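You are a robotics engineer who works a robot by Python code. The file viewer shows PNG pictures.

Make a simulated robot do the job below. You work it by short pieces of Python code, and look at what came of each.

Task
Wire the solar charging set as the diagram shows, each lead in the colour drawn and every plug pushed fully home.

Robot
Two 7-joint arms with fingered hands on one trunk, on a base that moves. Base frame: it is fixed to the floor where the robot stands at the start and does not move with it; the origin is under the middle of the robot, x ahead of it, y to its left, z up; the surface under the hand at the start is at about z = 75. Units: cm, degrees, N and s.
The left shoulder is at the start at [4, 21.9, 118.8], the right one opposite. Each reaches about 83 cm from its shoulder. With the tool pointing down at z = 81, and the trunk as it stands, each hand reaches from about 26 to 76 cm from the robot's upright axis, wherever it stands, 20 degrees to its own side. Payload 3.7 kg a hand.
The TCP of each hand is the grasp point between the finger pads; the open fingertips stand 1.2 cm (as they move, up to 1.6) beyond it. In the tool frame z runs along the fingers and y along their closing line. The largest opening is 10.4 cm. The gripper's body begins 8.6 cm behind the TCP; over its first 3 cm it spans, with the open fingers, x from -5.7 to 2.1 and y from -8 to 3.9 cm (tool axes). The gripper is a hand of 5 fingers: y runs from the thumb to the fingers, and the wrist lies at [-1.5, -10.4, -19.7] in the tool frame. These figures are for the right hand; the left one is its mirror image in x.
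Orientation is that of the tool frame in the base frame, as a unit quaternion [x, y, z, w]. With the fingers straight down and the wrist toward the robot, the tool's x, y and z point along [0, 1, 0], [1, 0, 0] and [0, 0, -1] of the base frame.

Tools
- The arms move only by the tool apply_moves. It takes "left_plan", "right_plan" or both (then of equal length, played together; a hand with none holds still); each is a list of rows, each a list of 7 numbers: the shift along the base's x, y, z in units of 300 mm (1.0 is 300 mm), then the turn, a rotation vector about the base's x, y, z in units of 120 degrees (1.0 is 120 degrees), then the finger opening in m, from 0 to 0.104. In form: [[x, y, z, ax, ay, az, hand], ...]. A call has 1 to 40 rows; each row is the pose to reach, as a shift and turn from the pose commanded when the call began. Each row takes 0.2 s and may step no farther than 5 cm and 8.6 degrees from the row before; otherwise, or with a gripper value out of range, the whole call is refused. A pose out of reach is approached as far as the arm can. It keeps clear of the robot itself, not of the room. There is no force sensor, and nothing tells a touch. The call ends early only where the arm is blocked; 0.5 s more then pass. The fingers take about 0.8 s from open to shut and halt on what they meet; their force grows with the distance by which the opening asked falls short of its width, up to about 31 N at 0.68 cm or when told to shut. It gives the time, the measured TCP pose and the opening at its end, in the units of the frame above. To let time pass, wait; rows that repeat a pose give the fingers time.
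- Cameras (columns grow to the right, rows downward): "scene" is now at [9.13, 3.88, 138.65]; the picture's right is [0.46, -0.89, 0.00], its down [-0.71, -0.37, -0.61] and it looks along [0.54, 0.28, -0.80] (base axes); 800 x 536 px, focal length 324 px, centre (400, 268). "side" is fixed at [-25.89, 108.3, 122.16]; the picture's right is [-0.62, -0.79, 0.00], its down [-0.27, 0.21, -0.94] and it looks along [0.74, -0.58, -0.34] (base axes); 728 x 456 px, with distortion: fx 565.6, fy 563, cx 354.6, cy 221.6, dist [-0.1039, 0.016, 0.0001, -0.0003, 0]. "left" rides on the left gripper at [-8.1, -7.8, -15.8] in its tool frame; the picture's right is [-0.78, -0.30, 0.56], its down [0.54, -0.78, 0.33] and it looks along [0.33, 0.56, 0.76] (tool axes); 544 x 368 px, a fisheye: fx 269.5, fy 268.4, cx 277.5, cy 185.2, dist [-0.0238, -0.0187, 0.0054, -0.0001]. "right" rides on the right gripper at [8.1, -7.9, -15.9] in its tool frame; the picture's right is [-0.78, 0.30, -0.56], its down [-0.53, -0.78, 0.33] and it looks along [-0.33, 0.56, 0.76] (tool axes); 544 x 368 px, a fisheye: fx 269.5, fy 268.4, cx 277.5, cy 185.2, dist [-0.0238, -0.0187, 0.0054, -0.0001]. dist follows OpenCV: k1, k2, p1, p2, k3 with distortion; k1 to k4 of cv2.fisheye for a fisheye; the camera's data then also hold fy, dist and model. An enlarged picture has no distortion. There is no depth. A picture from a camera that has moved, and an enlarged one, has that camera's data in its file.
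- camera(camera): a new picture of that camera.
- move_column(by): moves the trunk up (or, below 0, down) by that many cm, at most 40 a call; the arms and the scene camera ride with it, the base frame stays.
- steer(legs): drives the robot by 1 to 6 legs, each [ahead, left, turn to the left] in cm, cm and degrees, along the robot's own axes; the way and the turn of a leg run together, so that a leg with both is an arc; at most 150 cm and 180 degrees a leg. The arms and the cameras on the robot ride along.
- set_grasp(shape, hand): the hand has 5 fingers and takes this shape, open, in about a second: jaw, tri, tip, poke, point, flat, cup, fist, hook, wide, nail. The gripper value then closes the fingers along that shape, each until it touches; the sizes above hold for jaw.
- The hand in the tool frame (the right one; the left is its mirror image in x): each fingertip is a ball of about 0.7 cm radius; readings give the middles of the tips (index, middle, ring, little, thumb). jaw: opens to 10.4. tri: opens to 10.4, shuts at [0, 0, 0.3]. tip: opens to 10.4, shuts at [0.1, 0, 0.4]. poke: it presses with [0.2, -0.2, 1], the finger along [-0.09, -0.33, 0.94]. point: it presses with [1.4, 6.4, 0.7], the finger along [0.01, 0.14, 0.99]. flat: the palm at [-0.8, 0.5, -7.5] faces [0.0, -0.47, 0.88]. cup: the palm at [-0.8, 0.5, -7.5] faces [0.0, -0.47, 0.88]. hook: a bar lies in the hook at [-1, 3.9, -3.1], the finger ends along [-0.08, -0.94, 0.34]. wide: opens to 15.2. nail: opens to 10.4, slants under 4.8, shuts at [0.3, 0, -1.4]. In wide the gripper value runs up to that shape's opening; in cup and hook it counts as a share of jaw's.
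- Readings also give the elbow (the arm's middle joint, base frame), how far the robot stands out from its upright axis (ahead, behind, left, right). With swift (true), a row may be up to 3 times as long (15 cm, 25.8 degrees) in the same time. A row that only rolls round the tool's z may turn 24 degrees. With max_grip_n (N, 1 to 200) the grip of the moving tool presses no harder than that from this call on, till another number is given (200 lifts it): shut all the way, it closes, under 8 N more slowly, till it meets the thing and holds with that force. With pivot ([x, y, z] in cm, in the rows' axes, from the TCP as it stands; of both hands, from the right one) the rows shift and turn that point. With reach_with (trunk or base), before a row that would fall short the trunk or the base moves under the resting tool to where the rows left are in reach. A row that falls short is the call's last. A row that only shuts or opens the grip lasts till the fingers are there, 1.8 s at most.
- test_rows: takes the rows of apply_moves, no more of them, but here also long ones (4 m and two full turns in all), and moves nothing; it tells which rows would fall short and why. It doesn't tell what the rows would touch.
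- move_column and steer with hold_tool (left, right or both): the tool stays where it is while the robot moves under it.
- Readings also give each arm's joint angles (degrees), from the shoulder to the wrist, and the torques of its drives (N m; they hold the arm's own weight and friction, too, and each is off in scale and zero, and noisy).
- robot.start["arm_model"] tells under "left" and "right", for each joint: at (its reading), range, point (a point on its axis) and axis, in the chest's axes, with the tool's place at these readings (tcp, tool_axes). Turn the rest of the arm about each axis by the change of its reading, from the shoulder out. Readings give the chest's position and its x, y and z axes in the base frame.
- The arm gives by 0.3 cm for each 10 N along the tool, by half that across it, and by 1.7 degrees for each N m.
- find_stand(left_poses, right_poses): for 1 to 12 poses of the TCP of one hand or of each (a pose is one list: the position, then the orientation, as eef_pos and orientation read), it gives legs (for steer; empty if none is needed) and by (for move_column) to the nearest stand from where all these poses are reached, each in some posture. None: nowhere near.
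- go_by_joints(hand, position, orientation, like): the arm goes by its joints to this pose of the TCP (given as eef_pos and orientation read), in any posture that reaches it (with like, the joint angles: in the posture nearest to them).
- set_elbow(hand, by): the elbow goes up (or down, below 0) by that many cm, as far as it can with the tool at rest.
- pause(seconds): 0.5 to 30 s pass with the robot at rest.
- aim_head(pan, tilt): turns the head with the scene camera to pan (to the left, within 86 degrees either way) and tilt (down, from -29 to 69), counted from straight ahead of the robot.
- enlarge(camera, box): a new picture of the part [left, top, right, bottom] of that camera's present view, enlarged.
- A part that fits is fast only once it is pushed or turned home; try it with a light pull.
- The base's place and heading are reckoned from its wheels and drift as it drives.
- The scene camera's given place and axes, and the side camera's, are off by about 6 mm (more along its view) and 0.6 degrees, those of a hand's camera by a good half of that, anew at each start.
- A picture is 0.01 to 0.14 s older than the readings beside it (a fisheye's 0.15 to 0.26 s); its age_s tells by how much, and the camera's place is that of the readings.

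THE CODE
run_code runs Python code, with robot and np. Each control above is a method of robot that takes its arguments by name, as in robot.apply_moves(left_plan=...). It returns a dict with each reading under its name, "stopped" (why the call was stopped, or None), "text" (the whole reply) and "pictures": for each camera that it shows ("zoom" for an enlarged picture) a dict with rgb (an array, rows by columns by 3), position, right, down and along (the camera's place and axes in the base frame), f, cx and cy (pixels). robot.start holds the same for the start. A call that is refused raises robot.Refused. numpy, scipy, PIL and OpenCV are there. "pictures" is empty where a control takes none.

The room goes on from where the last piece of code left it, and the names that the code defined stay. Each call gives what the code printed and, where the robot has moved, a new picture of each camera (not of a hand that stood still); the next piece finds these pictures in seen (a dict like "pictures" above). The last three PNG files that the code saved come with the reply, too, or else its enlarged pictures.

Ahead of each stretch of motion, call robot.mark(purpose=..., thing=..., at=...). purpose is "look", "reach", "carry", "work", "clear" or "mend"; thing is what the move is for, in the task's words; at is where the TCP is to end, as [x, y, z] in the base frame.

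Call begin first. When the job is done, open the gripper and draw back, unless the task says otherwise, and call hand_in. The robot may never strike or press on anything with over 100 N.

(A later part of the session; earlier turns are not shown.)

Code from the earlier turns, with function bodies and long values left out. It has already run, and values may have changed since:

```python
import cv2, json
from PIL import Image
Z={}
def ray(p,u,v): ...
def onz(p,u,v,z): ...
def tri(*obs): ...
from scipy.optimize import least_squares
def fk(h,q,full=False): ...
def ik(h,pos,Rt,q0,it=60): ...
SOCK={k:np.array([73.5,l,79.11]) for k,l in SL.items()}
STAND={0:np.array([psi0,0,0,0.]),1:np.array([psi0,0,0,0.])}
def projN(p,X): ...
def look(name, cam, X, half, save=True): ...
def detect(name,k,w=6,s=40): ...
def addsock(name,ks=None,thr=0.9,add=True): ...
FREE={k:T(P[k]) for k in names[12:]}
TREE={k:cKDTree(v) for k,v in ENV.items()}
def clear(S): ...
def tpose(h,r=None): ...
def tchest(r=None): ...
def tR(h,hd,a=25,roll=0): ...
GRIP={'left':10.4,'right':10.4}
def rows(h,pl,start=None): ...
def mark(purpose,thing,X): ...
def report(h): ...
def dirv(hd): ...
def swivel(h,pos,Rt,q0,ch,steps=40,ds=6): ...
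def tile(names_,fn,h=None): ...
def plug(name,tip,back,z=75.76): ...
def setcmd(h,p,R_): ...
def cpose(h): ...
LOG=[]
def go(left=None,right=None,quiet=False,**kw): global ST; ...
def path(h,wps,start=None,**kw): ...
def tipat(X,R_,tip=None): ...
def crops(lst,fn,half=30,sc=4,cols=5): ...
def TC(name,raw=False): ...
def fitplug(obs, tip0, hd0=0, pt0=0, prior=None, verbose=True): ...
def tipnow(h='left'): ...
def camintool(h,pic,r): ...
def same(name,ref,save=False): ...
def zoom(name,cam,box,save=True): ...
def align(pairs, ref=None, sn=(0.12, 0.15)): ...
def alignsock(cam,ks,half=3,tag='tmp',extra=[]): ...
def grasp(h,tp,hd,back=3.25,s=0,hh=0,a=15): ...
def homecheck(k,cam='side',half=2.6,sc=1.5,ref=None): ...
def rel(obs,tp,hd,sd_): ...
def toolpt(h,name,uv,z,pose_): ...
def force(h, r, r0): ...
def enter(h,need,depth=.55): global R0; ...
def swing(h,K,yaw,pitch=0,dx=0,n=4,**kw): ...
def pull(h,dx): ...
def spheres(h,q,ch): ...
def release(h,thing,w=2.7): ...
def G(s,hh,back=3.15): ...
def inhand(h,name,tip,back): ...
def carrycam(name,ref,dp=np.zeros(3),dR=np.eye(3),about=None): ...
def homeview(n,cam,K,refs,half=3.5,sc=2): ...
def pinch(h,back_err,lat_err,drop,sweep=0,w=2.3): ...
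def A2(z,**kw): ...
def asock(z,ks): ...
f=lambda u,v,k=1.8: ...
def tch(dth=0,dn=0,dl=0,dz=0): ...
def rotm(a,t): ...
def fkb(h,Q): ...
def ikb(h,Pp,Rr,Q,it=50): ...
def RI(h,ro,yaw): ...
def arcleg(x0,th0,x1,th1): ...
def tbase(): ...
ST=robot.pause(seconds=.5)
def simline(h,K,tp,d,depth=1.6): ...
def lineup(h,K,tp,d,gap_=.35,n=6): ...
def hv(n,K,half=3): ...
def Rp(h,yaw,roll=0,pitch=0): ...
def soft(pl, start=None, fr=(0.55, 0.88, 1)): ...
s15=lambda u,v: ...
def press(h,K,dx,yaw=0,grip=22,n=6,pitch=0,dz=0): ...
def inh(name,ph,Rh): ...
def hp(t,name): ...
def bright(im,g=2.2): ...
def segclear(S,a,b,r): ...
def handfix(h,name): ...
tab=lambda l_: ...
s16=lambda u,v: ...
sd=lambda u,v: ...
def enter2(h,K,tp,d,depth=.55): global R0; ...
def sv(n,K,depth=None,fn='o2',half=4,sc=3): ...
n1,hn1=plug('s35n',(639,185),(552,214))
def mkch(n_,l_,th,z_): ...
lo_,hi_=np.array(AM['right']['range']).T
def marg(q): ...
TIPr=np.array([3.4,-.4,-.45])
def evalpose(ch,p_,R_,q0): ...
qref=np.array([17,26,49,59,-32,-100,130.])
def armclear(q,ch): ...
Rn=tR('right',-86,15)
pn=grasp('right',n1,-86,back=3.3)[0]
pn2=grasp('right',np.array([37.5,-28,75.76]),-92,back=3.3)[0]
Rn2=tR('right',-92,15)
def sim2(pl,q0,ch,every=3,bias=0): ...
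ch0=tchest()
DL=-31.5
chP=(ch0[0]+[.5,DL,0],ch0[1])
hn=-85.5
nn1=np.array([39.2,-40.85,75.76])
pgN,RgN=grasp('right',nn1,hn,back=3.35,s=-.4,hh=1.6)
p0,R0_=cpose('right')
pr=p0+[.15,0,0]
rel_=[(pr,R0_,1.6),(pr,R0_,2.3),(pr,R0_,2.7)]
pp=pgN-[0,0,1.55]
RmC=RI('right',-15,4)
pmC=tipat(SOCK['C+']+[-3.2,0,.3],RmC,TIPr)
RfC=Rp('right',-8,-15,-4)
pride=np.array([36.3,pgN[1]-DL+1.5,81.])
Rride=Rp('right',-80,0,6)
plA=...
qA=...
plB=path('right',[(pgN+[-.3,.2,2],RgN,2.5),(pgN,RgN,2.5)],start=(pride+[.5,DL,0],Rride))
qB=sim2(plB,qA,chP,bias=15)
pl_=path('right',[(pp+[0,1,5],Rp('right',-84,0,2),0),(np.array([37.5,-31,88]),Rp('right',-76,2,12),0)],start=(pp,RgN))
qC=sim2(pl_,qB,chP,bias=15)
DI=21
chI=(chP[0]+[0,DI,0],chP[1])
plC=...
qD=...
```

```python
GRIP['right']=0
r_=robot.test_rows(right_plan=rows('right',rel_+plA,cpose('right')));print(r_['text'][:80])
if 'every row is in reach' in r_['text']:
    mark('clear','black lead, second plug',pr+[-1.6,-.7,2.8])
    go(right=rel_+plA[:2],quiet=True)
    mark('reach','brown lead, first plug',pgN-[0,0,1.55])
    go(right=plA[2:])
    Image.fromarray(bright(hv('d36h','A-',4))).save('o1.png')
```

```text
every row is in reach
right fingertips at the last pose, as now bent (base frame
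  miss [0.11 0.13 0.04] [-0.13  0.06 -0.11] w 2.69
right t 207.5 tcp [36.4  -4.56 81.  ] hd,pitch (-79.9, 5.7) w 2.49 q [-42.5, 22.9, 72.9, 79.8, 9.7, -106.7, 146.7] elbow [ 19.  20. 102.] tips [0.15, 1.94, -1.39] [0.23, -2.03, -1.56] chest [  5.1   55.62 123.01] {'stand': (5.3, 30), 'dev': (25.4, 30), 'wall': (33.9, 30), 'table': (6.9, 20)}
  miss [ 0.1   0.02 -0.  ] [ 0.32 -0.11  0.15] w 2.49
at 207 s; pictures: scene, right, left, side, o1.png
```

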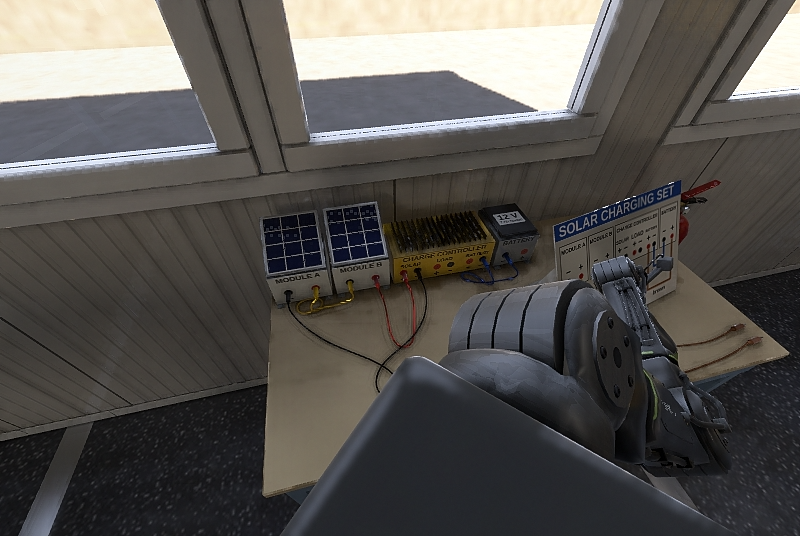

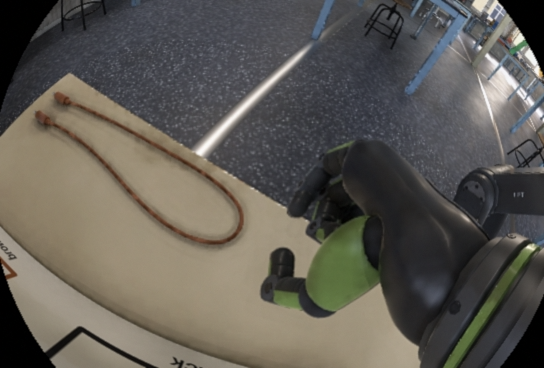

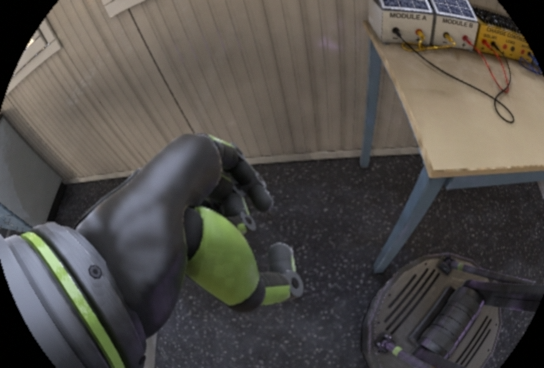

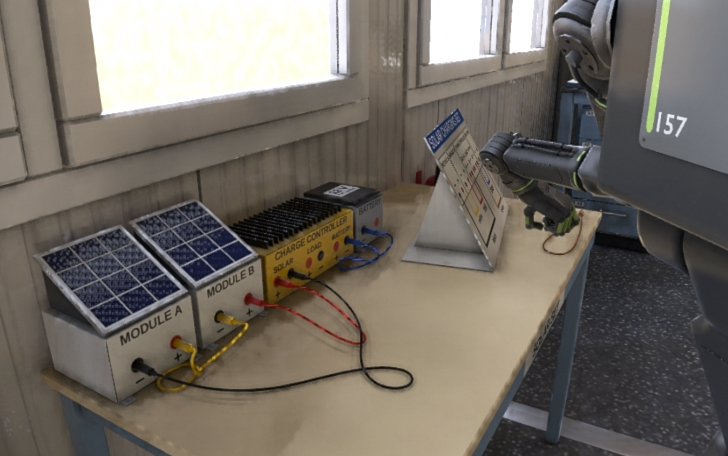

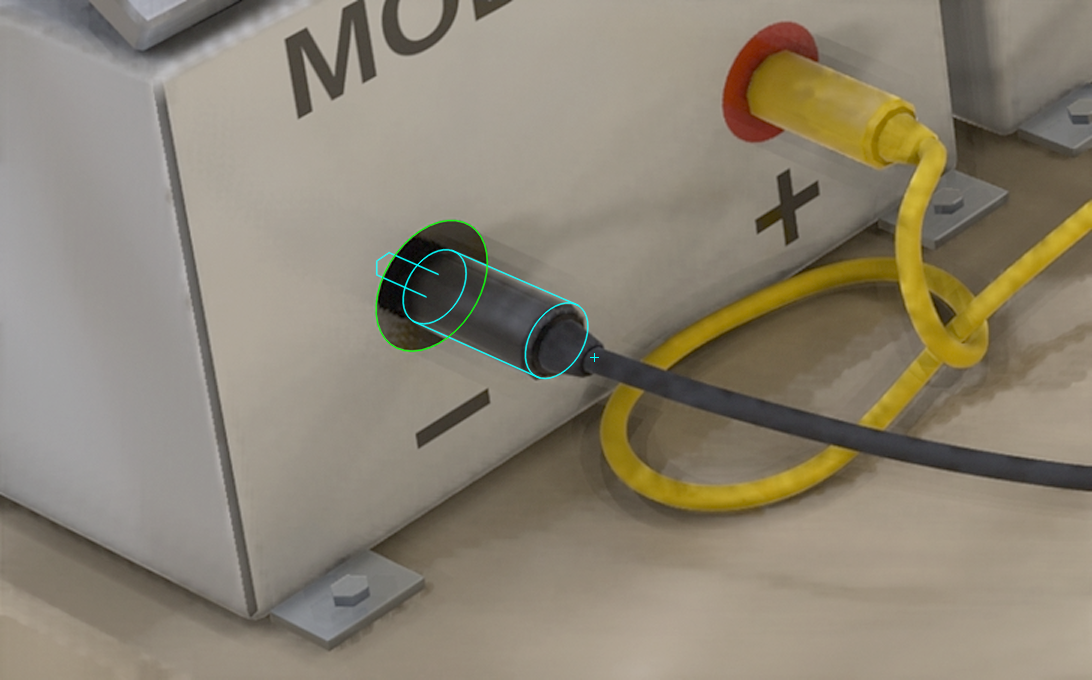

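```python
look('r36','right',[36,-39,76],7,False)
def shift(dn,dl,**kw):
    global ST
    xb,thb=tbase();ST=robot.steer(legs=[arcleg(xb,thb,xb+[dn,dl],thb)],**kw);LOG.append(ST);print('steer',ST['stopped'],tbase())
    for h_ in('left','right'):setcmd(h_,*tpose(h_))
shift(.7,-31.5);report('right')
STAND[3]=STAND[2].copy();cur=3
for nm,X in (('s3a',SOCK['A+']+[0,3,0]),('s3b',SOCK['B+']+[0,-3,0]),('s3c',SOCK['L-']+[0,-2,0])):
    look(nm,'scene',X,11,False);addsock(nm,add=False)
look('r37','right',[37.5,-38,76],8,False)
tile(['r36','r37'],'t1');tile(['s3a','s3c'],'t2')
```

```text
steer None (array([ 6.05, 24.59]), np.float64(43.74868873060597))
right t 210.1 tcp [ 37.08 -36.06  80.89] hd,pitch (-80.1, 5.6) w 2.48 q [-42.5, 22.8, 72.9, 79.8, 9.7, -106.7, 146.6] elbow [ 21. -12. 102.] tips [0.15, 1.94, -1.39] [0.23, -2.03, -1.56] chest [  6.03  24.13 123.06] {'stand': (10.4, 30), 'dev': (33.7, 30), 'wall': (33.1, 30), 'table': (6.9, 20)}

s3b L+ 0.987 [ 0.   -0.02 -0.07] | 
s3c L+ 0.987 [ 0.   -0.02 -0.07] | s3c L- 0.975 [ 0.   -0.03 -0.07] | s3c C+ 0.982 [ 0.   -0.04 -0.09] |
at 210 s; pictures: scene, right, left, side, t1.png, t2.png
```

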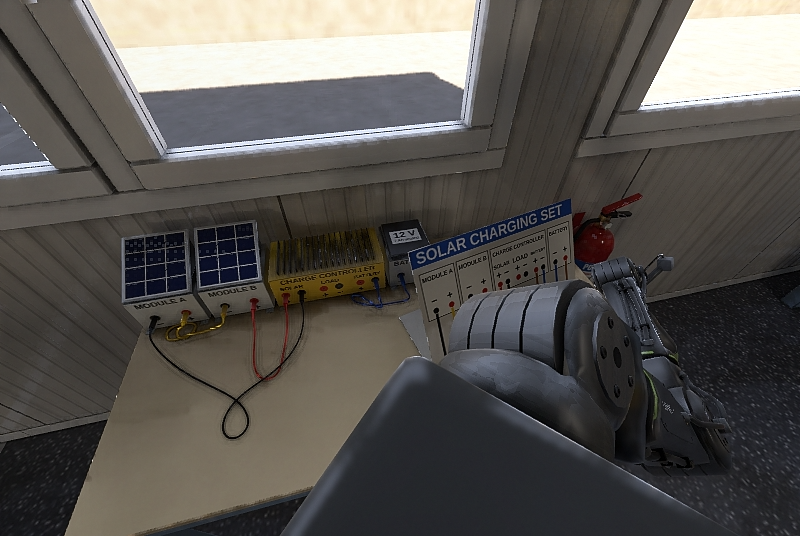

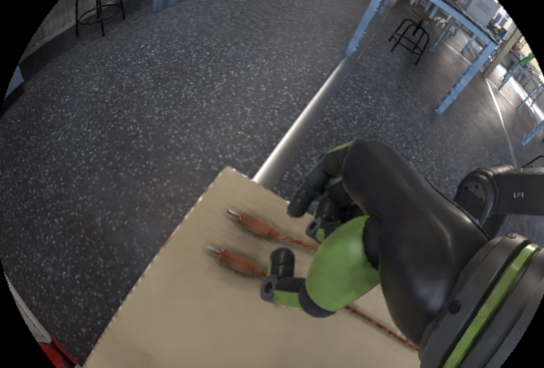

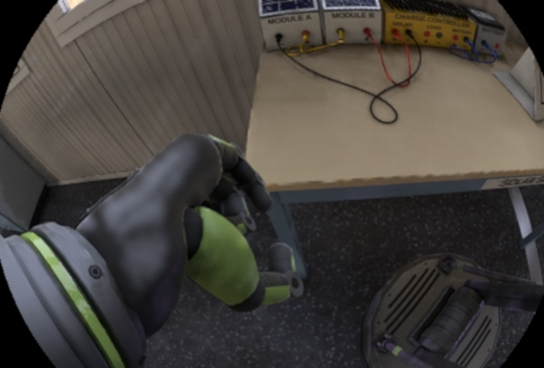

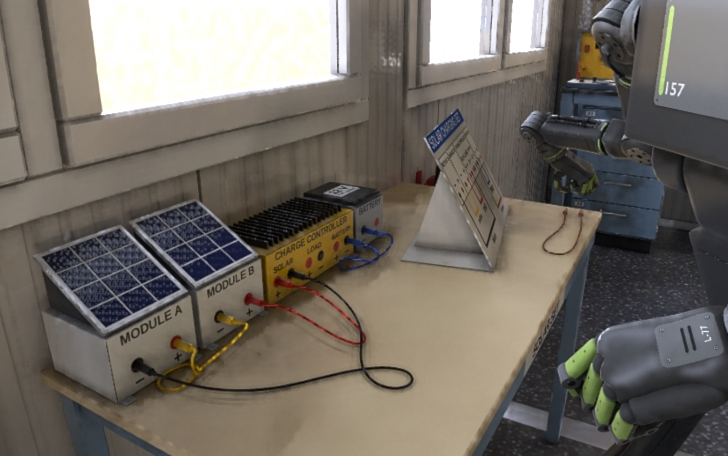

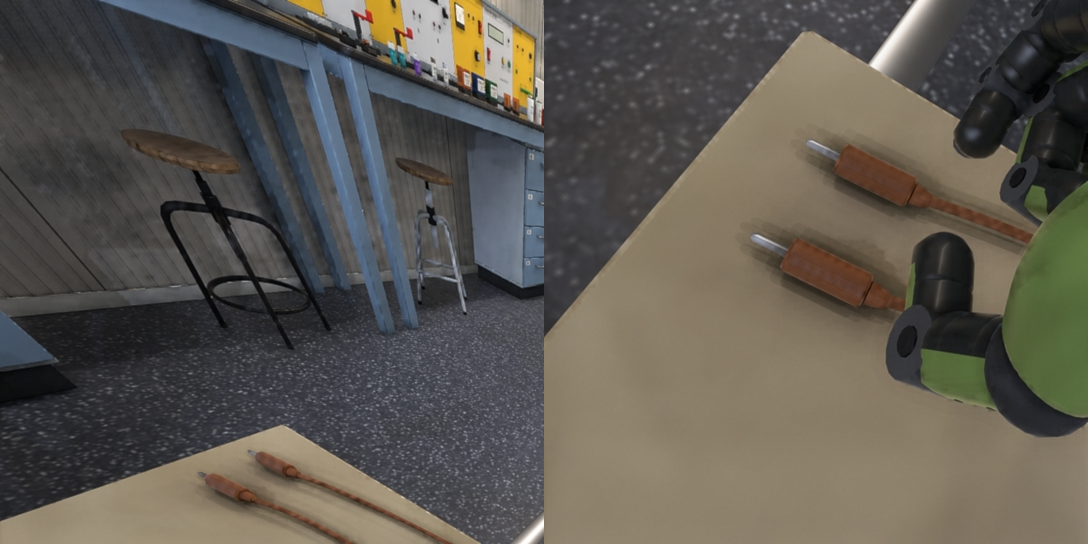

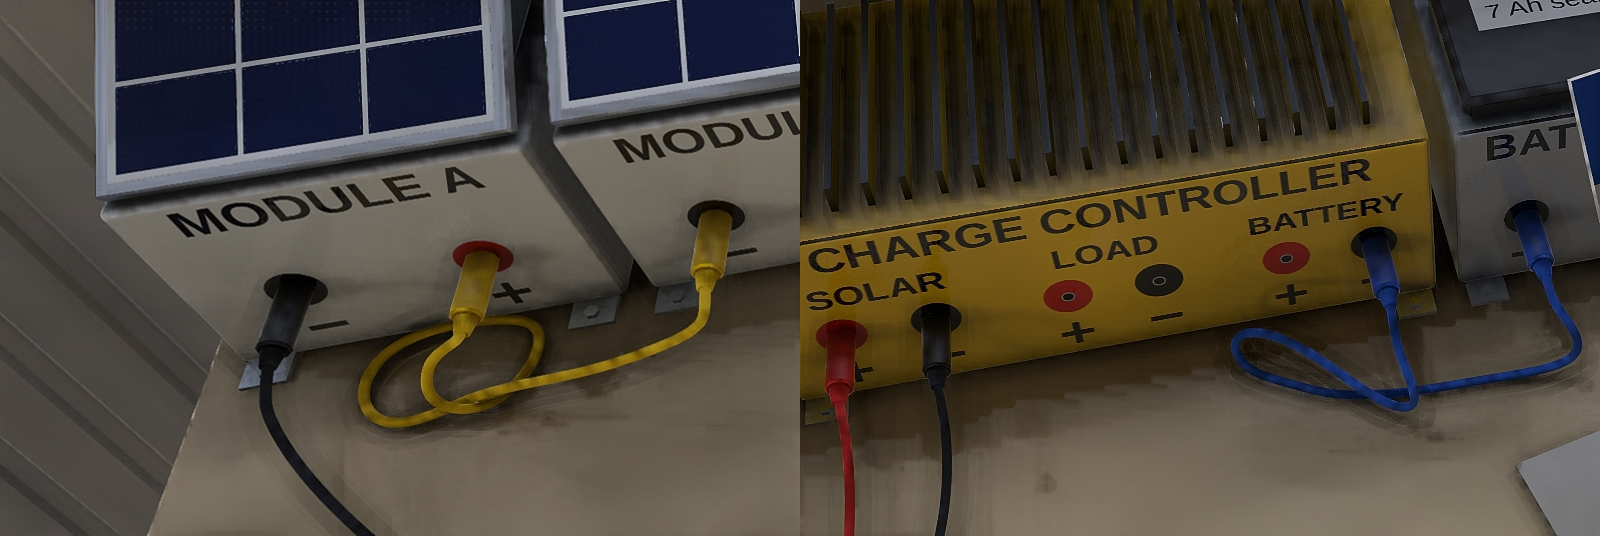

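```python
a1,ha1=plug('r37',(751.5-544,237),(896-544,302));a2,ha2=plug('r37',(807-544,143),(927-544,198))
print(tri((TC('r37'),751.5-544,237),(TC('r36'),199,472),(TC('s35n'),639,185)),tri((TC('r37'),807-544,143),(TC('r36'),249,450),(TC('s35n'),741,262)))
print('corner',onz(TC('r37'),807-544,31,75.13),onz(TC('r36'),283,426,75.13))
nn1=a1.copy();hn=(ha1+ha2)/2;print(hn)
pgN,RgN=grasp('right',nn1,hn,back=3.35,s=-.4,hh=1.6)
plB=soft(path('right',[(pgN+[-.3,.2,2],RgN,2.5),(pgN,RgN,2.5)],v=2.8),fr=(.85,1))
q=sim2(plB,ST['right_joint angles'],tchest());sim2([(pgN+[.7,0,-1.6],RgN,0)],q,tchest())
go(right=plB)
look('r38','right',nn1-2.5*dirv(hn)+[-1,0,.8],5);look('d38','side',nn1-3*dirv(hn)+[0,0,1.5],5)
```

```text
plug r37 [ 39.27 -40.62  75.76] len 5.43 hd -82.5
plug r37 [ 35.28 -40.99  75.76] len 4.97 hd -82.7
(array([ 39.28, -40.65,  75.96]), [0.07, 0.18, 0.18]) (array([ 35.31, -41.03,  75.98]), [0.1, 0.16, 0.16])
corner [ 30.67 -43.94  75.13] [ 30.78 -44.18  75.13]
-82.63513809334378
   0 True [ 38. -36.  80.] [ -42.   25.   73.   76.   10. -106.  146.] el [ 21. -12. 102.] (9.7, 30) 33.5 6.3
   3 True [ 39. -37.  76.] [ -37.   31.   71.   60.   11. -101.  144.] el [ 25. -13. 102.] (6.9, 30) 33.2 2.6
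   5 True [ 39. -37.  76.] [-36.  31.  71.  59.  11. -99. 144.] el [ 26. -13. 102.] (6.5, 30) 33.1 2.0
  worst stand (6.5, 30, 5) margin 9
   0 True [ 40. -37.  74.] [-34.  33.  69.  53.  10. -96. 145.] el [ 27. -12. 101.] (5.2, 30) 32.4 0.4
  worst stand (5.2, 30, 0) margin 19
right t 212.1 tcp [ 39.3  -37.18  76.01] hd,pitch (-82.5, 0.0) w 2.48 q [-35.7, 31.6, 70.8, 57.8, 10.5, -99.3, 144.1] elbow [ 26. -12. 102.] tips [0.15, 1.94, -1.39] [0.23, -2.03, -1.56] chest [  5.94  24.1  123.14] {'stand': (6.4, 30), 'dev': (33.0, 30), 'wall': (30.3, 30), 'table': (2.0, 20)}
  miss [0.13 0.17 0.16] [-0.02  0.1   0.11] w 2.48
at 212 s; pictures: scene, right, side, r38.png, d38.png
```

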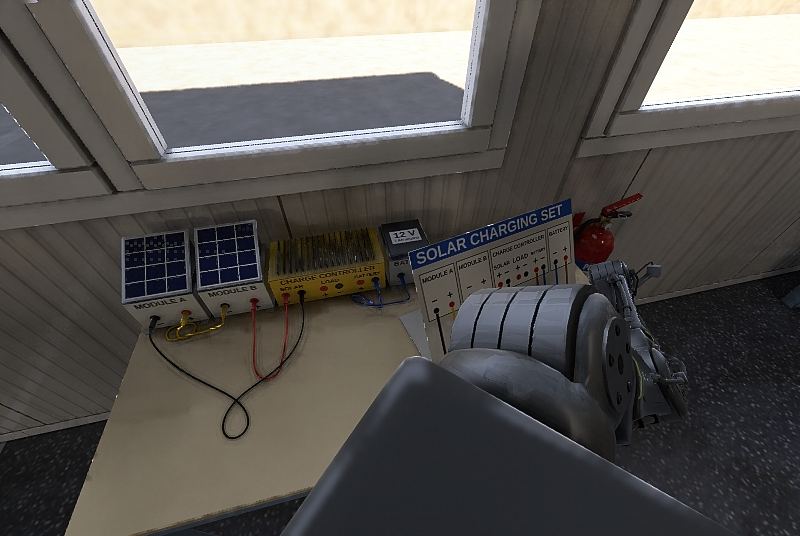

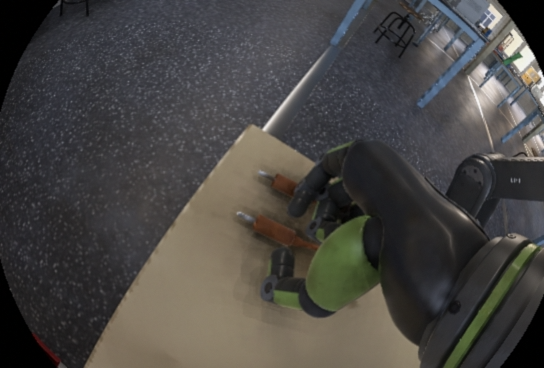

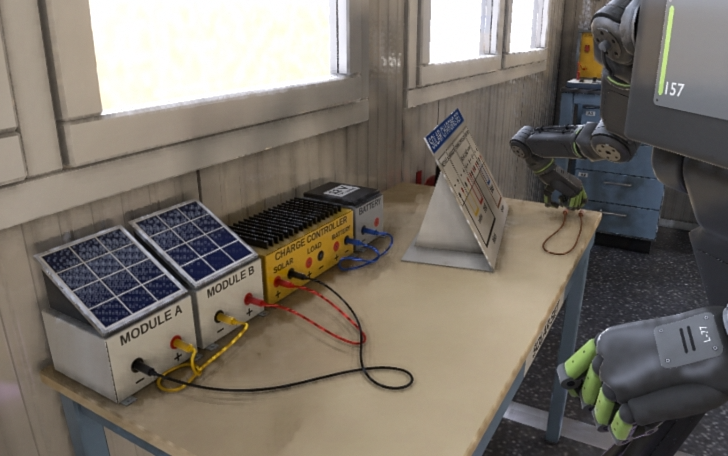

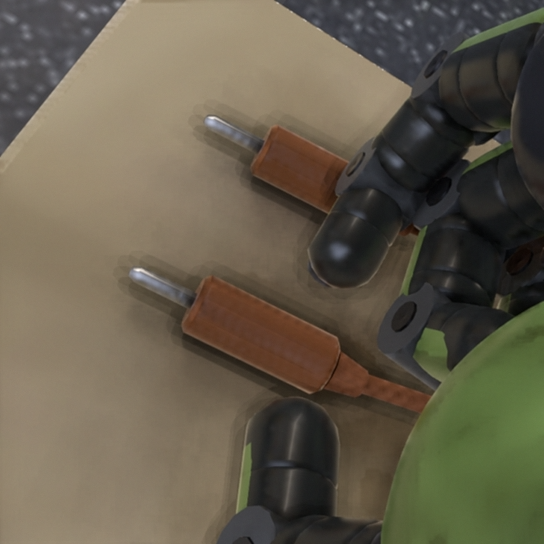

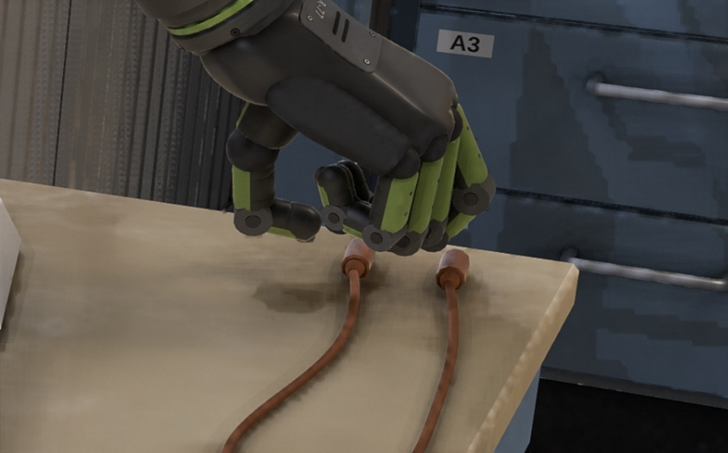

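```python
ph11,Rh11=handfix('right','r11')
o_,w_=ray(inh('d11',ph11,Rh11),239,243);hub=o_+w_*((-.95-o_[0])/w_[0]);print('hub',hub)
raw=TC('r38',True);ph,Rh=handfix('right','r38');print(ph,tpose('right')[0],cpose('right')[0])
def res(x):
    # x: hand shift (3), plug tip n,l, heading
    cam=dict(raw);cam['position']=raw['position']+x[:3];tip=np.array([x[3],x[4],75.75]);dv=dirv(x[5]);sdc=TC('d38')
    r=list((projN(cam,tip)[0]-[129.5,272])/1.5)+list((projN(cam,tip-5.1*dv)[0]-[363,382])/3)
    r+=list((projN(sdc,ph+x[:3]+Rh@hub)[0]-projN(sdc,tip-5.1*dv)[0]-np.array([252-354,221-272]))/1.2)
    return np.r_[r,x[:3]/.15]
s_=least_squares(res,np.r_[0,0,0,nn1[:2],hn]);print(s_.x,s_.fun.round(1))
tipN=np.array([*s_.x[3:5],75.76]);pht=ph+s_.x[:3]
pgn,Rgn=grasp('right',tipN,hn,back=3.35,s=-.4,hh=1.6)
e=pht-pgn;be=-(e@dirv(hn));le=e@Rgn[:,1];print('back err',be,'lat err',le,'z',e[2],pht)
```

```text
hub [-0.95 -4.2  -1.88]
[ 39.3  -37.05  75.88] [ 39.3  -37.18  76.01] [ 39.17 -37.35  75.84]
[ -0.     0.     0.03  39.34 -40.45 -83.12] [ 0.4  0.2 -0.7 -0.7  0.4  0.2 -0.   0.   0.2]
back err 0.12195274474807924 lat err -0.06741742988493381 z 0.07233293073190339 [ 39.29 -37.05  75.92]
at 212 s; pictures: none, as the robot has not moved
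```

```python
pinch('right',be-.03,le,1.52,sweep=.6)
look('r39','right',nn1-2.5*dirv(hn)+[0,0,.5],5);look('d39','side',nn1-3*dirv(hn)+[0,0,1.5],5)
```

```text
right t 213.8 tcp [ 39.7  -37.23  74.43] hd,pitch (-82.6, 0.2) w 0.82 q [-33.7, 32.9, 69.5, 53.1, 9.7, -96.3, 144.4] elbow [ 27. -12. 102.] tips [0.37, 1.04, -1.23] [0.33, -1.4, -1.49] chest [  5.91  24.15 123.15] {'stand': (5.3, 30), 'dev': (32.5, 30), 'wall': (30.2, 30), 'table': (0.5, 20)}
  miss [0.09 0.16 0.1 ] [-0.2   0.11  0.05] w 0.82
at 214 s; pictures: scene, right, side, r39.png, d39.png
```

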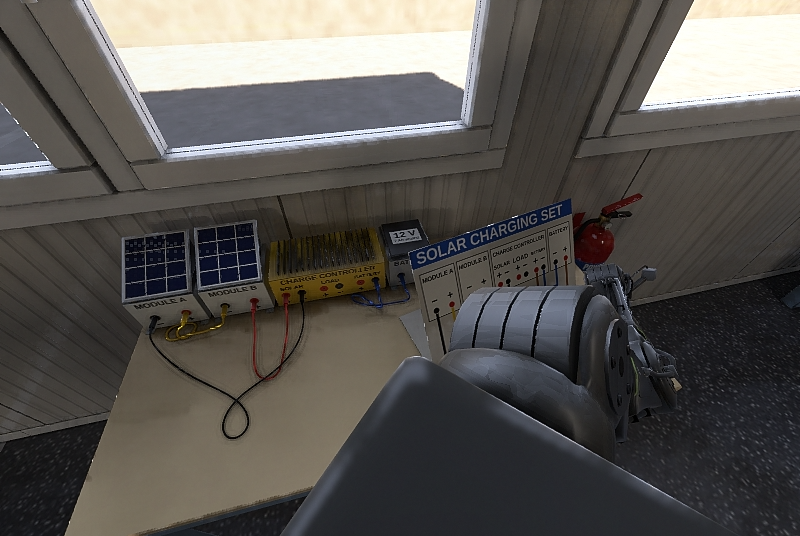

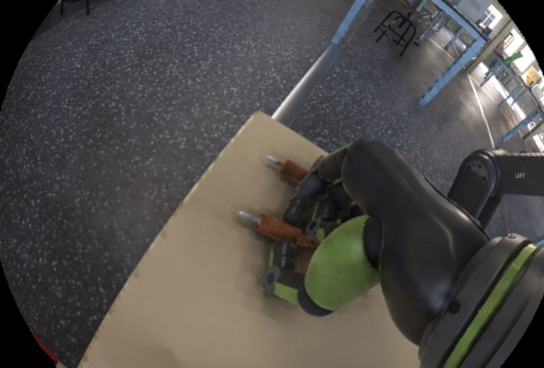

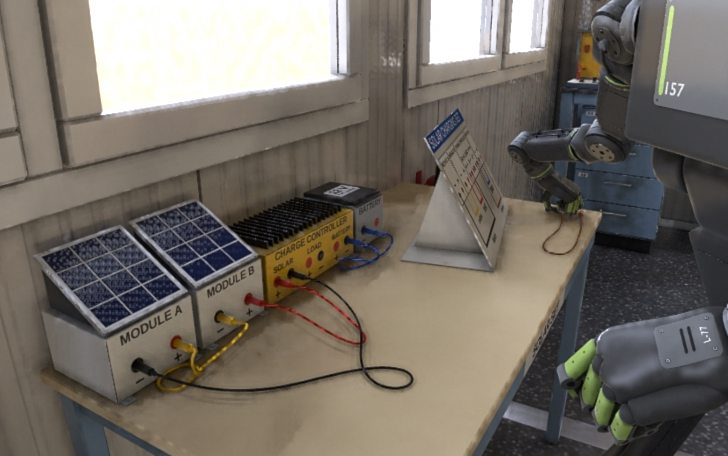

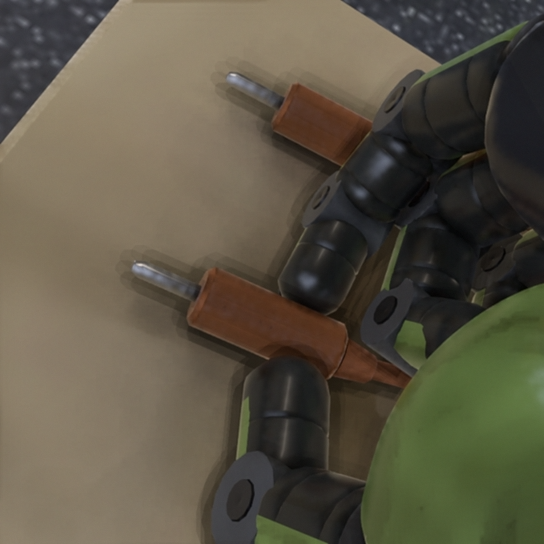

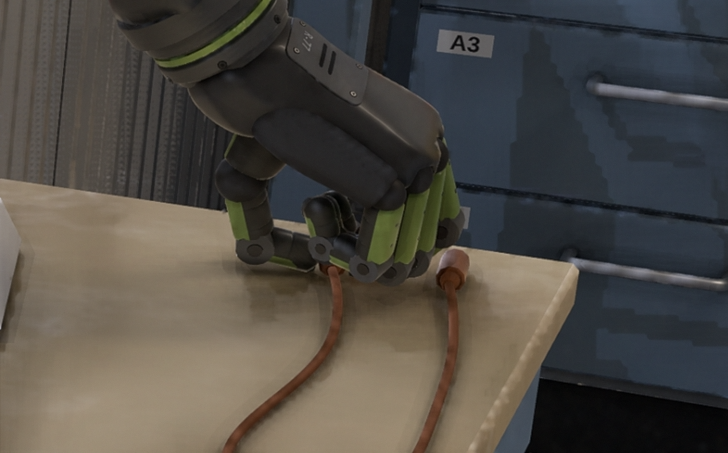

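```python
GRIP['right']=0
pc,Rc_=cpose('right');chP=tchest()
lift=[(pc+[0,0,.5],Rc_,0),(pc+[0,.1,1.4],Rc_,0)]
pU=np.array([38.8,-33.5,85]);RU=Rp('right',-76,3,17)
plU=lift+path('right',[(pc+[-.2,1.2,5.5],Rp('right',-81,1,6),0),(pU,RU,0)],start=lift[-1][:2],v=3)
qU=sim2(plU,ST['right_joint angles'],chP,every=2,bias=8)
DI=27;chI=(chP[0]+[0,DI,0],chP[1])
TIPr=np.array([3.5,-.3,-.45]);RmC=RI('right',-15,6);pmC=tipat(SOCK['C+']+[-3.2,0,.3],RmC,TIPr)
plC=path('right',[(np.array([39.5,7,84.5]),Rp('right',-60,3,19),0),(np.array([46,19,83]),Rp('right',-28,0,16),0),(np.array([57,22,81]),Rp('right',-2,-8,7),0),(pmC,RmC,0)],start=(pU+[0,DI,0],RU))
print(len(plC))
for bias in(0,15):qD=sim2(plC,qU,chI,bias=bias,every=2)
S=spheres('right',qD,chI);print(segclear(S,SOCK['C-'],SOCK['C-']-[7.8,0,0],.6))
qE=sim2(path('right',[(tipat(SOCK['C+']+[1.4,0,0],RfC,TIPr),RfC,0)],start=(pmC,RmC)),qD,chI,bias=15)
S=spheres('right',qE,chI);print(segclear(S,SOCK['C-'],SOCK['C-']-[7.8,0,0],.6))
```

```text
0 True [ 40. -37.  75.] [-34.  32.  70.  55.   9. -97. 144.] el [ 27. -12. 101.] (5.6, 30) 32.6 1.0
   2 True [ 40. -37.  77.] [ -35.   30.   72.   63.    8. -101.  144.] el [ 25. -12. 101.] (6.7, 30) 32.4 3.2
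   4 True [ 39. -36.  81.] [ -38.   23.   74.   81.    3. -107.  146.] el [ 22. -11. 100.] (8.9, 30) 31.7 7.2
   6 True [ 39. -34.  84.] [ -39.   16.   74.   95.   -2. -109.  147.] el [18. -9. 99.] (10.8, 30) 31.4 9.6
   7 True [ 39. -33.  85.] [ -38.   15.   74.   98.   -4. -109.  147.] el [18. -9. 99.] (11.2, 30) 31.4 10.1
  worst stand (5.6, 30, 0) margin 6
17
   0 True [39. -4. 85.] [ -38.   12.   72.  103.   -5. -110.  147.] el [17. 19. 99.] (6.6, 30) 26.9 10.0
   2 True [39.  2. 85.] [ -38.    5.   63.  117.  -10. -112.  148.] el [14. 22. 98.] (7.0, 20) 29.2 9.7
   4 True [40.  9. 84.] [ -39.    1.   53.  126.  -16. -111.  149.] el [12. 23. 98.] (6.7, 20) 30.3 9.3
   6 True [42. 15. 84.] [ -39.    1.   40.  130.  -22. -110.  146.] el [12. 23. 98.] (9.1, 23) 28.5 8.9
   8 True [46. 19. 83.] [ -38.    6.   31.  130.  -24. -108.  142.] el [14. 22. 97.] (8.3, 23) 25.5 8.3
   10 True [51. 21. 82.] [ -34.   15.   26.  123.  -23. -107.  133.] el [19. 21. 97.] (8.4, 23) 20.8 7.7
   12 True [58. 22. 81.] [ -28.   24.   24.  114.  -18. -102.  125.] el [25. 20. 97.] (9.1, 4) 15.1 6.4
   14 True [64. 21. 79.] [-20.  32.  21.  99. -16. -98. 119.] el [30. 20. 97.] (9.6, 10) 8.8 4.6
   16 True [67. 19. 78.] [-16.  35.  19.  89. -15. -94. 116.] el [33. 21. 98.] (11.0, 10) 5.3 3.5
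  worst stand (6.4, 20, 3) margin 3
   0 True [39. -4. 85.] [ -36.   12.   73.  103.   -8. -110.  145.] el [17. 20. 98.] (6.5, 30) 26.8 10.0
   2 True [39.  2. 85.] [ -32.    3.   67.  117.  -16. -110.  141.] el [15. 24. 96.] (7.0, 20) 29.0 9.7
   4 True [40.  9. 84.] [ -29.   -6.   60.  126.  -25. -107.  136.] el [12. 29. 95.] (6.7, 20) 30.3 9.3
   6 True [42. 15. 84.] [ -28.  -10.   50.  130.  -33. -102.  130.] el [11. 32. 95.] (9.1, 23) 28.5 8.9
   8 True [46. 19. 83.] [-27.  -9.  42. 130. -36. -98. 124.] el [12. 32. 94.] (8.3, 23) 25.5 8.3
   10 True [51. 21. 82.] [-23.  -2.  37. 123. -36. -97. 115.] el [16. 30. 93.] (8.4, 23) 20.8 7.7
   12 True [58. 22. 81.] [-19.   7.  35. 114. -33. -93. 106.] el [21. 28. 93.] (9.1, 4) 15.1 6.4
   14 True [64. 21. 79.] [-11.  15.  34.  99. -33. -90. 101.] el [27. 28. 93.] (9.6, 10) 8.8 4.6
   16 True [67. 19. 78.] [ -7.  20.  34.  89. -33. -86.  98.] el [31. 28. 94.] (11.0, 10) 5.3 3.5
  worst stand (6.4, 20, 3) margin 5
(0.8, 23)
   0 True [68. 19. 78.] [ -3.  20.  34.  85. -34. -88.  99.] el [32. 29. 94.] (11.9, 10) 4.2 3.5
   3 True [72. 20. 78.] [ 12.  24.  33.  67. -40. -92. 104.] el [39. 33. 96.] (14.9, 13) 0.5 3.4
  worst stand (11.9, 10, 0) margin 23
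(1.0, 23)
at 214 s; pictures: none, as the robot has not moved
```

```python
pU=np.array([39.5,-33.5,85]);RU=Rp('right',-73,11,17)
plU=lift+path('right',[(pc+[0,1.2,5.5],Rp('right',-80,4,6),0),(pU,RU,0)],start=lift[-1][:2],v=3)
qU=sim2(plU,ST['right_joint angles'],chP,every=3,bias=8)
def mkC(p_,R_): return soft(path('right',[(np.array([40,7,84.5]),Rp('right',-56,14,18),0),(np.array([46,19,83]),Rp('right',-26,8,14),0),(np.array([57,22,81]),Rp('right',-2,-6,7),0),(pmC,RmC,0)],start=(p_,R_),v=3.2),fr=(.85,1))
qD=sim2(mkC(pU+[0,DI,0],RU),qU,chI,bias=8,every=3)
mark('carry','brown lead, first plug to controller BATTERY +',tipat(SOCK['C+']-[.35,0,0],RI('right',-15,-3),TIPr))
go(right=plU,max_grip_n=14)
shift(0,DI);report('right')
STAND[4]=STAND[3].copy();cur=4
for nm,X in (('s4c',SOCK['L-']+[0,-2,0]),):
    look(nm,'scene',X,11,False);addsock(nm,add=False)
zoom('d40','side',[440,150,660,288]);look('r40','right',tpose('right')[0]+[0,-1,1],6)
```

```text
0 True [ 40. -37.  75.] [-34.  32.  70.  55.   9. -97. 144.] el [ 27. -12. 101.] (5.6, 30) 32.6 1.0
   3 True [ 40. -36.  79.] [ -37.   25.   74.   75.    7. -103.  145.] el [ 23. -11. 100.] (8.7, 30) 32.6 5.3
   6 True [ 40. -34.  84.] [ -39.   12.   77.  100.    2. -102.  144.] el [16. -9. 99.] (13.5, 30) 33.7 9.2
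   7 True [ 40. -34.  85.] [ -39.   11.   78.  103.    0. -102.  144.] el [16. -8. 99.] (13.8, 20) 33.9 9.7
  worst stand (5.6, 30, 0) margin 11
   0 True [40. -5. 85.] [ -38.    8.   77.  107.   -1. -102.  142.] el [15. 20. 98.] (8.6, 20) 29.9 9.6
   3 True [40.  4. 85.] [-35.  -4.  70. 124.  -6. -99. 138.] el [11. 26. 97.] (7.0, 20) 30.8 9.1
   6 True [42. 13. 84.] [-35. -11.  56. 133. -16. -96. 132.] el [ 9. 29. 97.] (8.8, 20) 29.5 8.6
   9 True [47. 20. 83.] [-32.  -6.  43. 132. -23. -96. 123.] el [11. 28. 96.] (7.6, 23) 25.0 8.1
   12 True [56. 22. 81.] [-24.   8.  34. 118. -27. -96. 112.] el [20. 26. 94.] (8.7, 4) 16.9 7.0
   15 True [64. 20. 79.] [-13.  20.  31.  98. -28. -92. 105.] el [28. 26. 94.] (9.7, 10) 8.4 4.5
   18 True [67. 19. 78.] [-10.  23.  30.  89. -28. -88. 102.] el [31. 26. 95.] (11.0, 10) 5.3 3.5
  worst stand (7.0, 20, 3) margin 10
right t 216.4 tcp [ 39.78 -33.36  85.1 ] hd,pitch (-72.9, 17.0) w 0.64 q [-44.7, 12.6, 73.6, 102.1, 6.8, -100.8, 150.4] elbow [ 15. -10. 101.] tips [0.39, 0.87, -1.22] [0.29, -1.33, -1.52] chest [  5.94  24.25 123.09] {'stand': (13.6, 20), 'dev': (33.9, 30), 'wall': (36.6, 30), 'table': (9.5, 13)}
  miss [0.28 0.14 0.1 ] [ 0.05 -0.18  0.17] w 0.64
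steer None (array([ 5.72, 51.09]), np.float64(43.648688730605976))
right t 218.9 tcp [39.38 -6.78 84.99] hd,pitch (-73.0, 17.0) w 0.6 q [-44.7, 12.6, 73.7, 102.1, 6.7, -100.7, 150.3] elbow [ 15.  17. 101.] tips [0.39, 0.87, -1.22] [0.29, -1.33, -1.52] chest [  5.92  50.93 123.18] {'stand': (8.9, 20), 'dev': (29.5, 30), 'wall': (36.8, 30), 'table': (9.6, 13)}
s4c L+ 0.988 [ 0.   -0.23 -0.04] | s4c L- 0.973 [ 0.   -0.23 -0.05] | s4c C+ 0.981 [ 0.   -0.25 -0.09] |
at 219 s; pictures: scene, right, left, side, d40.png, r40.png
```

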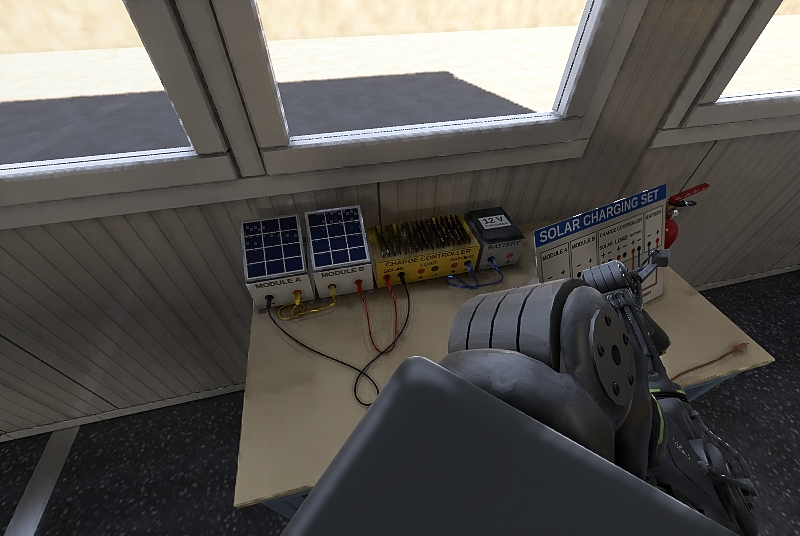

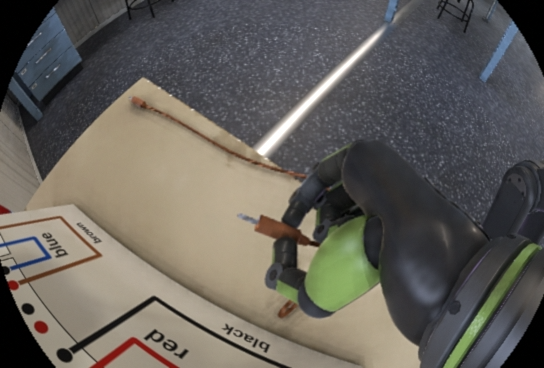

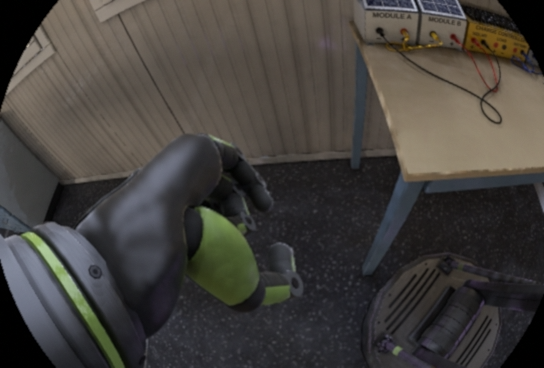

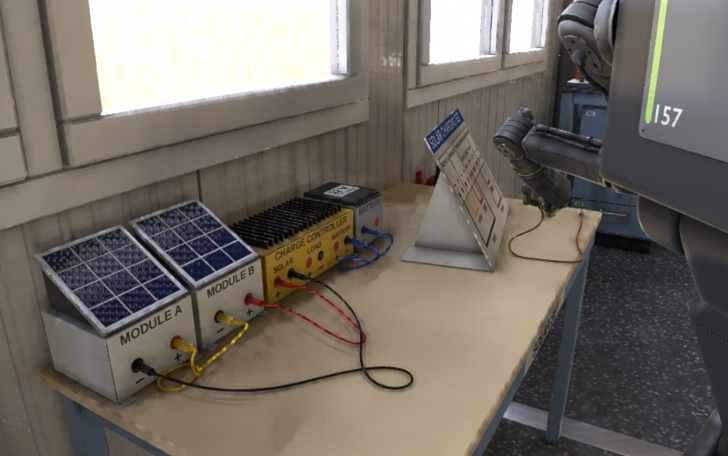

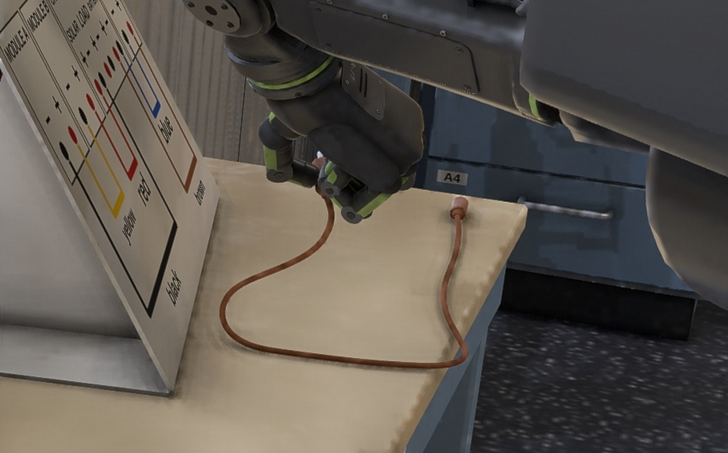

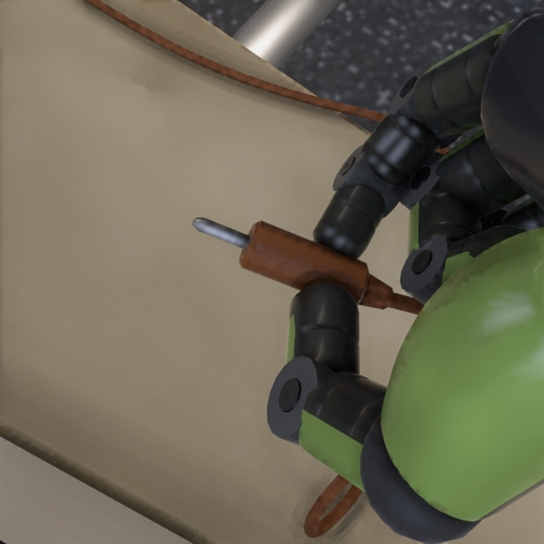

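```python
STAND[4][2]+=.23
pc,Rc_=cpose('right')
plC=soft(path('right',[(np.array([41,7,85.3]),Rp('right',-57,14,18),0),(np.array([47,19,84]),Rp('right',-28,8,14),0),(np.array([57,22,81.3]),Rp('right',-3,-6,7),0),(pmC,RmC,0)],v=3.0),fr=(.85,1))
qD=sim2(plC,ST['right_joint angles'],tchest(),bias=4,every=4)
r_=robot.test_rows(right_plan=rows('right',plC,cpose('right')));print(r_['text'][:60])
if 'every row is in reach' in r_['text']:
    go(right=plC,max_grip_n=14)
    look('r41','right',SOCK['C+']-[3,0,0],7);look('d41','side',SOCK['C+']-[3.5,0,0],5)
```

```text
0 True [39. -5. 85.] [ -44.   10.   73.  107.    5. -101.  150.] el [ 14.  18. 101.] (8.7, 20) 30.1 9.7
   4 True [41.  6. 85.] [ -42.   -1.   62.  127.   -2. -102.  147.] el [10. 23. 99.] (6.4, 20) 29.9 9.7
   8 True [45. 17. 84.] [ -39.    0.   43.  134.  -14. -104.  139.] el [11. 24. 98.] (7.8, 23) 26.6 9.4
   12 True [54. 22. 82.] [ -30.   15.   30.  122.  -20. -104.  126.] el [20. 22. 96.] (8.7, 22) 18.5 8.0
   16 True [64. 20. 79.] [-18.  29.  23.  97. -19. -96. 114.] el [30. 22. 96.] (9.8, 10) 8.3 4.4
   19 True [67. 19. 78.] [-14.  32.  22.  89. -19. -93. 112.] el [33. 22. 97.] (11.0, 10) 5.3 3.5
  worst stand (6.4, 20, 4) margin 10
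every row is in reach
right fingertips at the last pose, as 
right t 224.1 tcp [67.02 19.05 78.46] hd,pitch (5.7, -1.4) w 0.49 q [-17.4, 38.4, 16.1, 89.4, -11.2, -94.3, 119.0] elbow [34. 20. 99.] tips [0.38, 0.81, -1.27] [0.29, -1.33, -1.52] chest [  5.93  51.26 123.25] {'stand': (10.8, 10), 'dev': (5.4, 23), 'wall': (11.9, 25), 'table': (3.6, 20)}
  miss [-0.06 -0.01  0.18] [-0.01 -0.19 -0.14] w 0.49
at 224 s; pictures: scene, right, side, r41.png, d41.png
```

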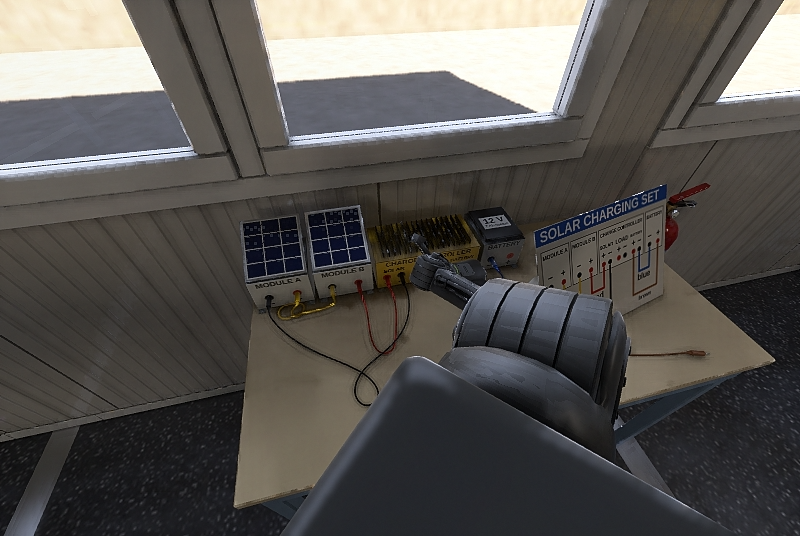

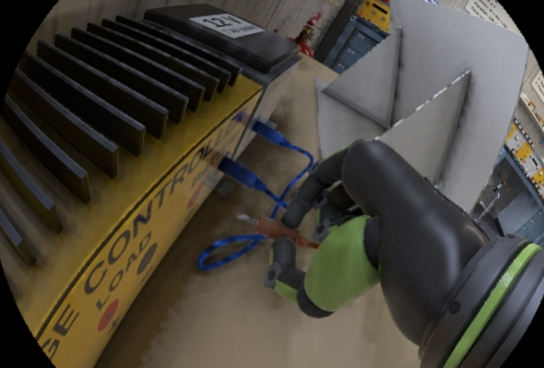

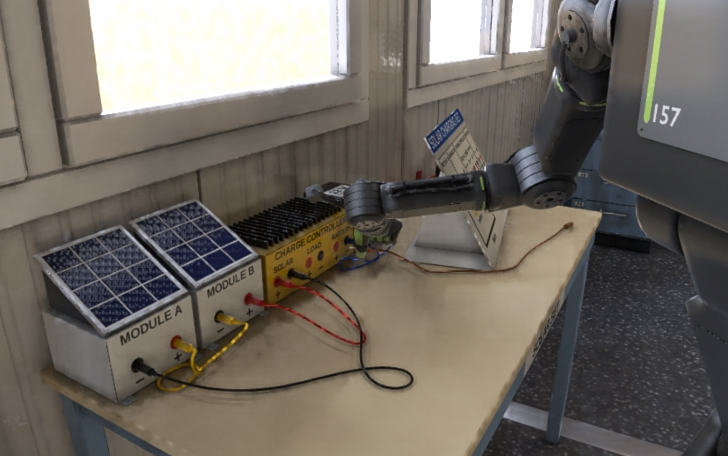

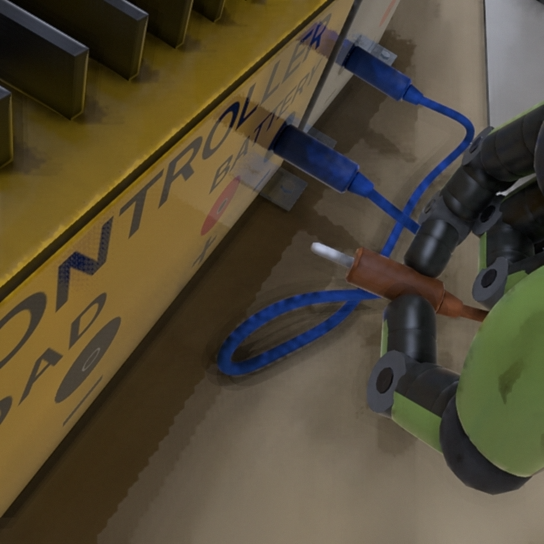

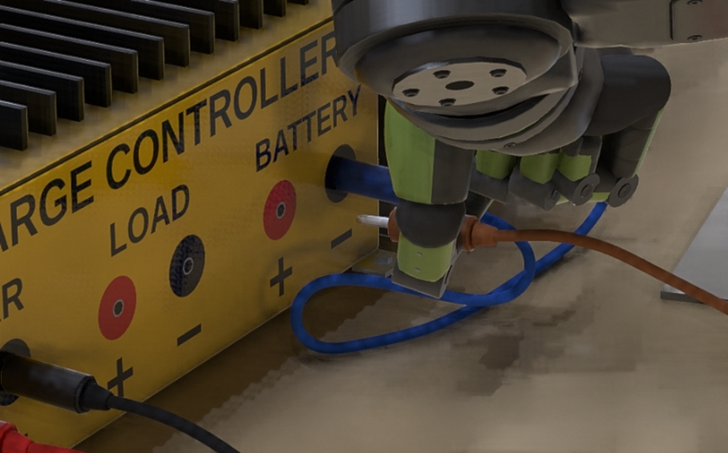

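```python
look('r41p','right',SOCK['C+']-[5.0,.6,0],3.6,False)
print(detect('r41','C+'),detect('r41','L-'),detect('d41','C+'))
print(projN(TC('r41'),np.array([FREE['bC2'],FREE['bT1'],FREE['bT2']])))
crops([('r41',283,187),('r41',372,50),('r41',222,205),('r41',90,360),('d41',359,219),('d41',396,225),('d41',467,233),('d41',495,236)],'t1',half=22,sc=7,cols=4)
Image.fromarray(bright(cv2.resize(Z['r41p']['rgb'],None,fx=1.5,fy=1.5,interpolation=cv2.INTER_CUBIC))).save('t2.png')
```

```text
(array([220.29, 205.47]), 0.739599883556366, array([ 0.  , -0.16, -0.49])) (array([ 89.46, 357.94]), 0.9604892134666443, array([ 0.  ,  0.08, -0.37])) (array([279.56, 209.44]), 0.9583977460861206, array([0.  , 0.  , 0.01]))
[[286.99 180.58]
 [318.66 137.95]
 [383.26  50.99]]
at 224 s; pictures: t1.png, t2.png
```

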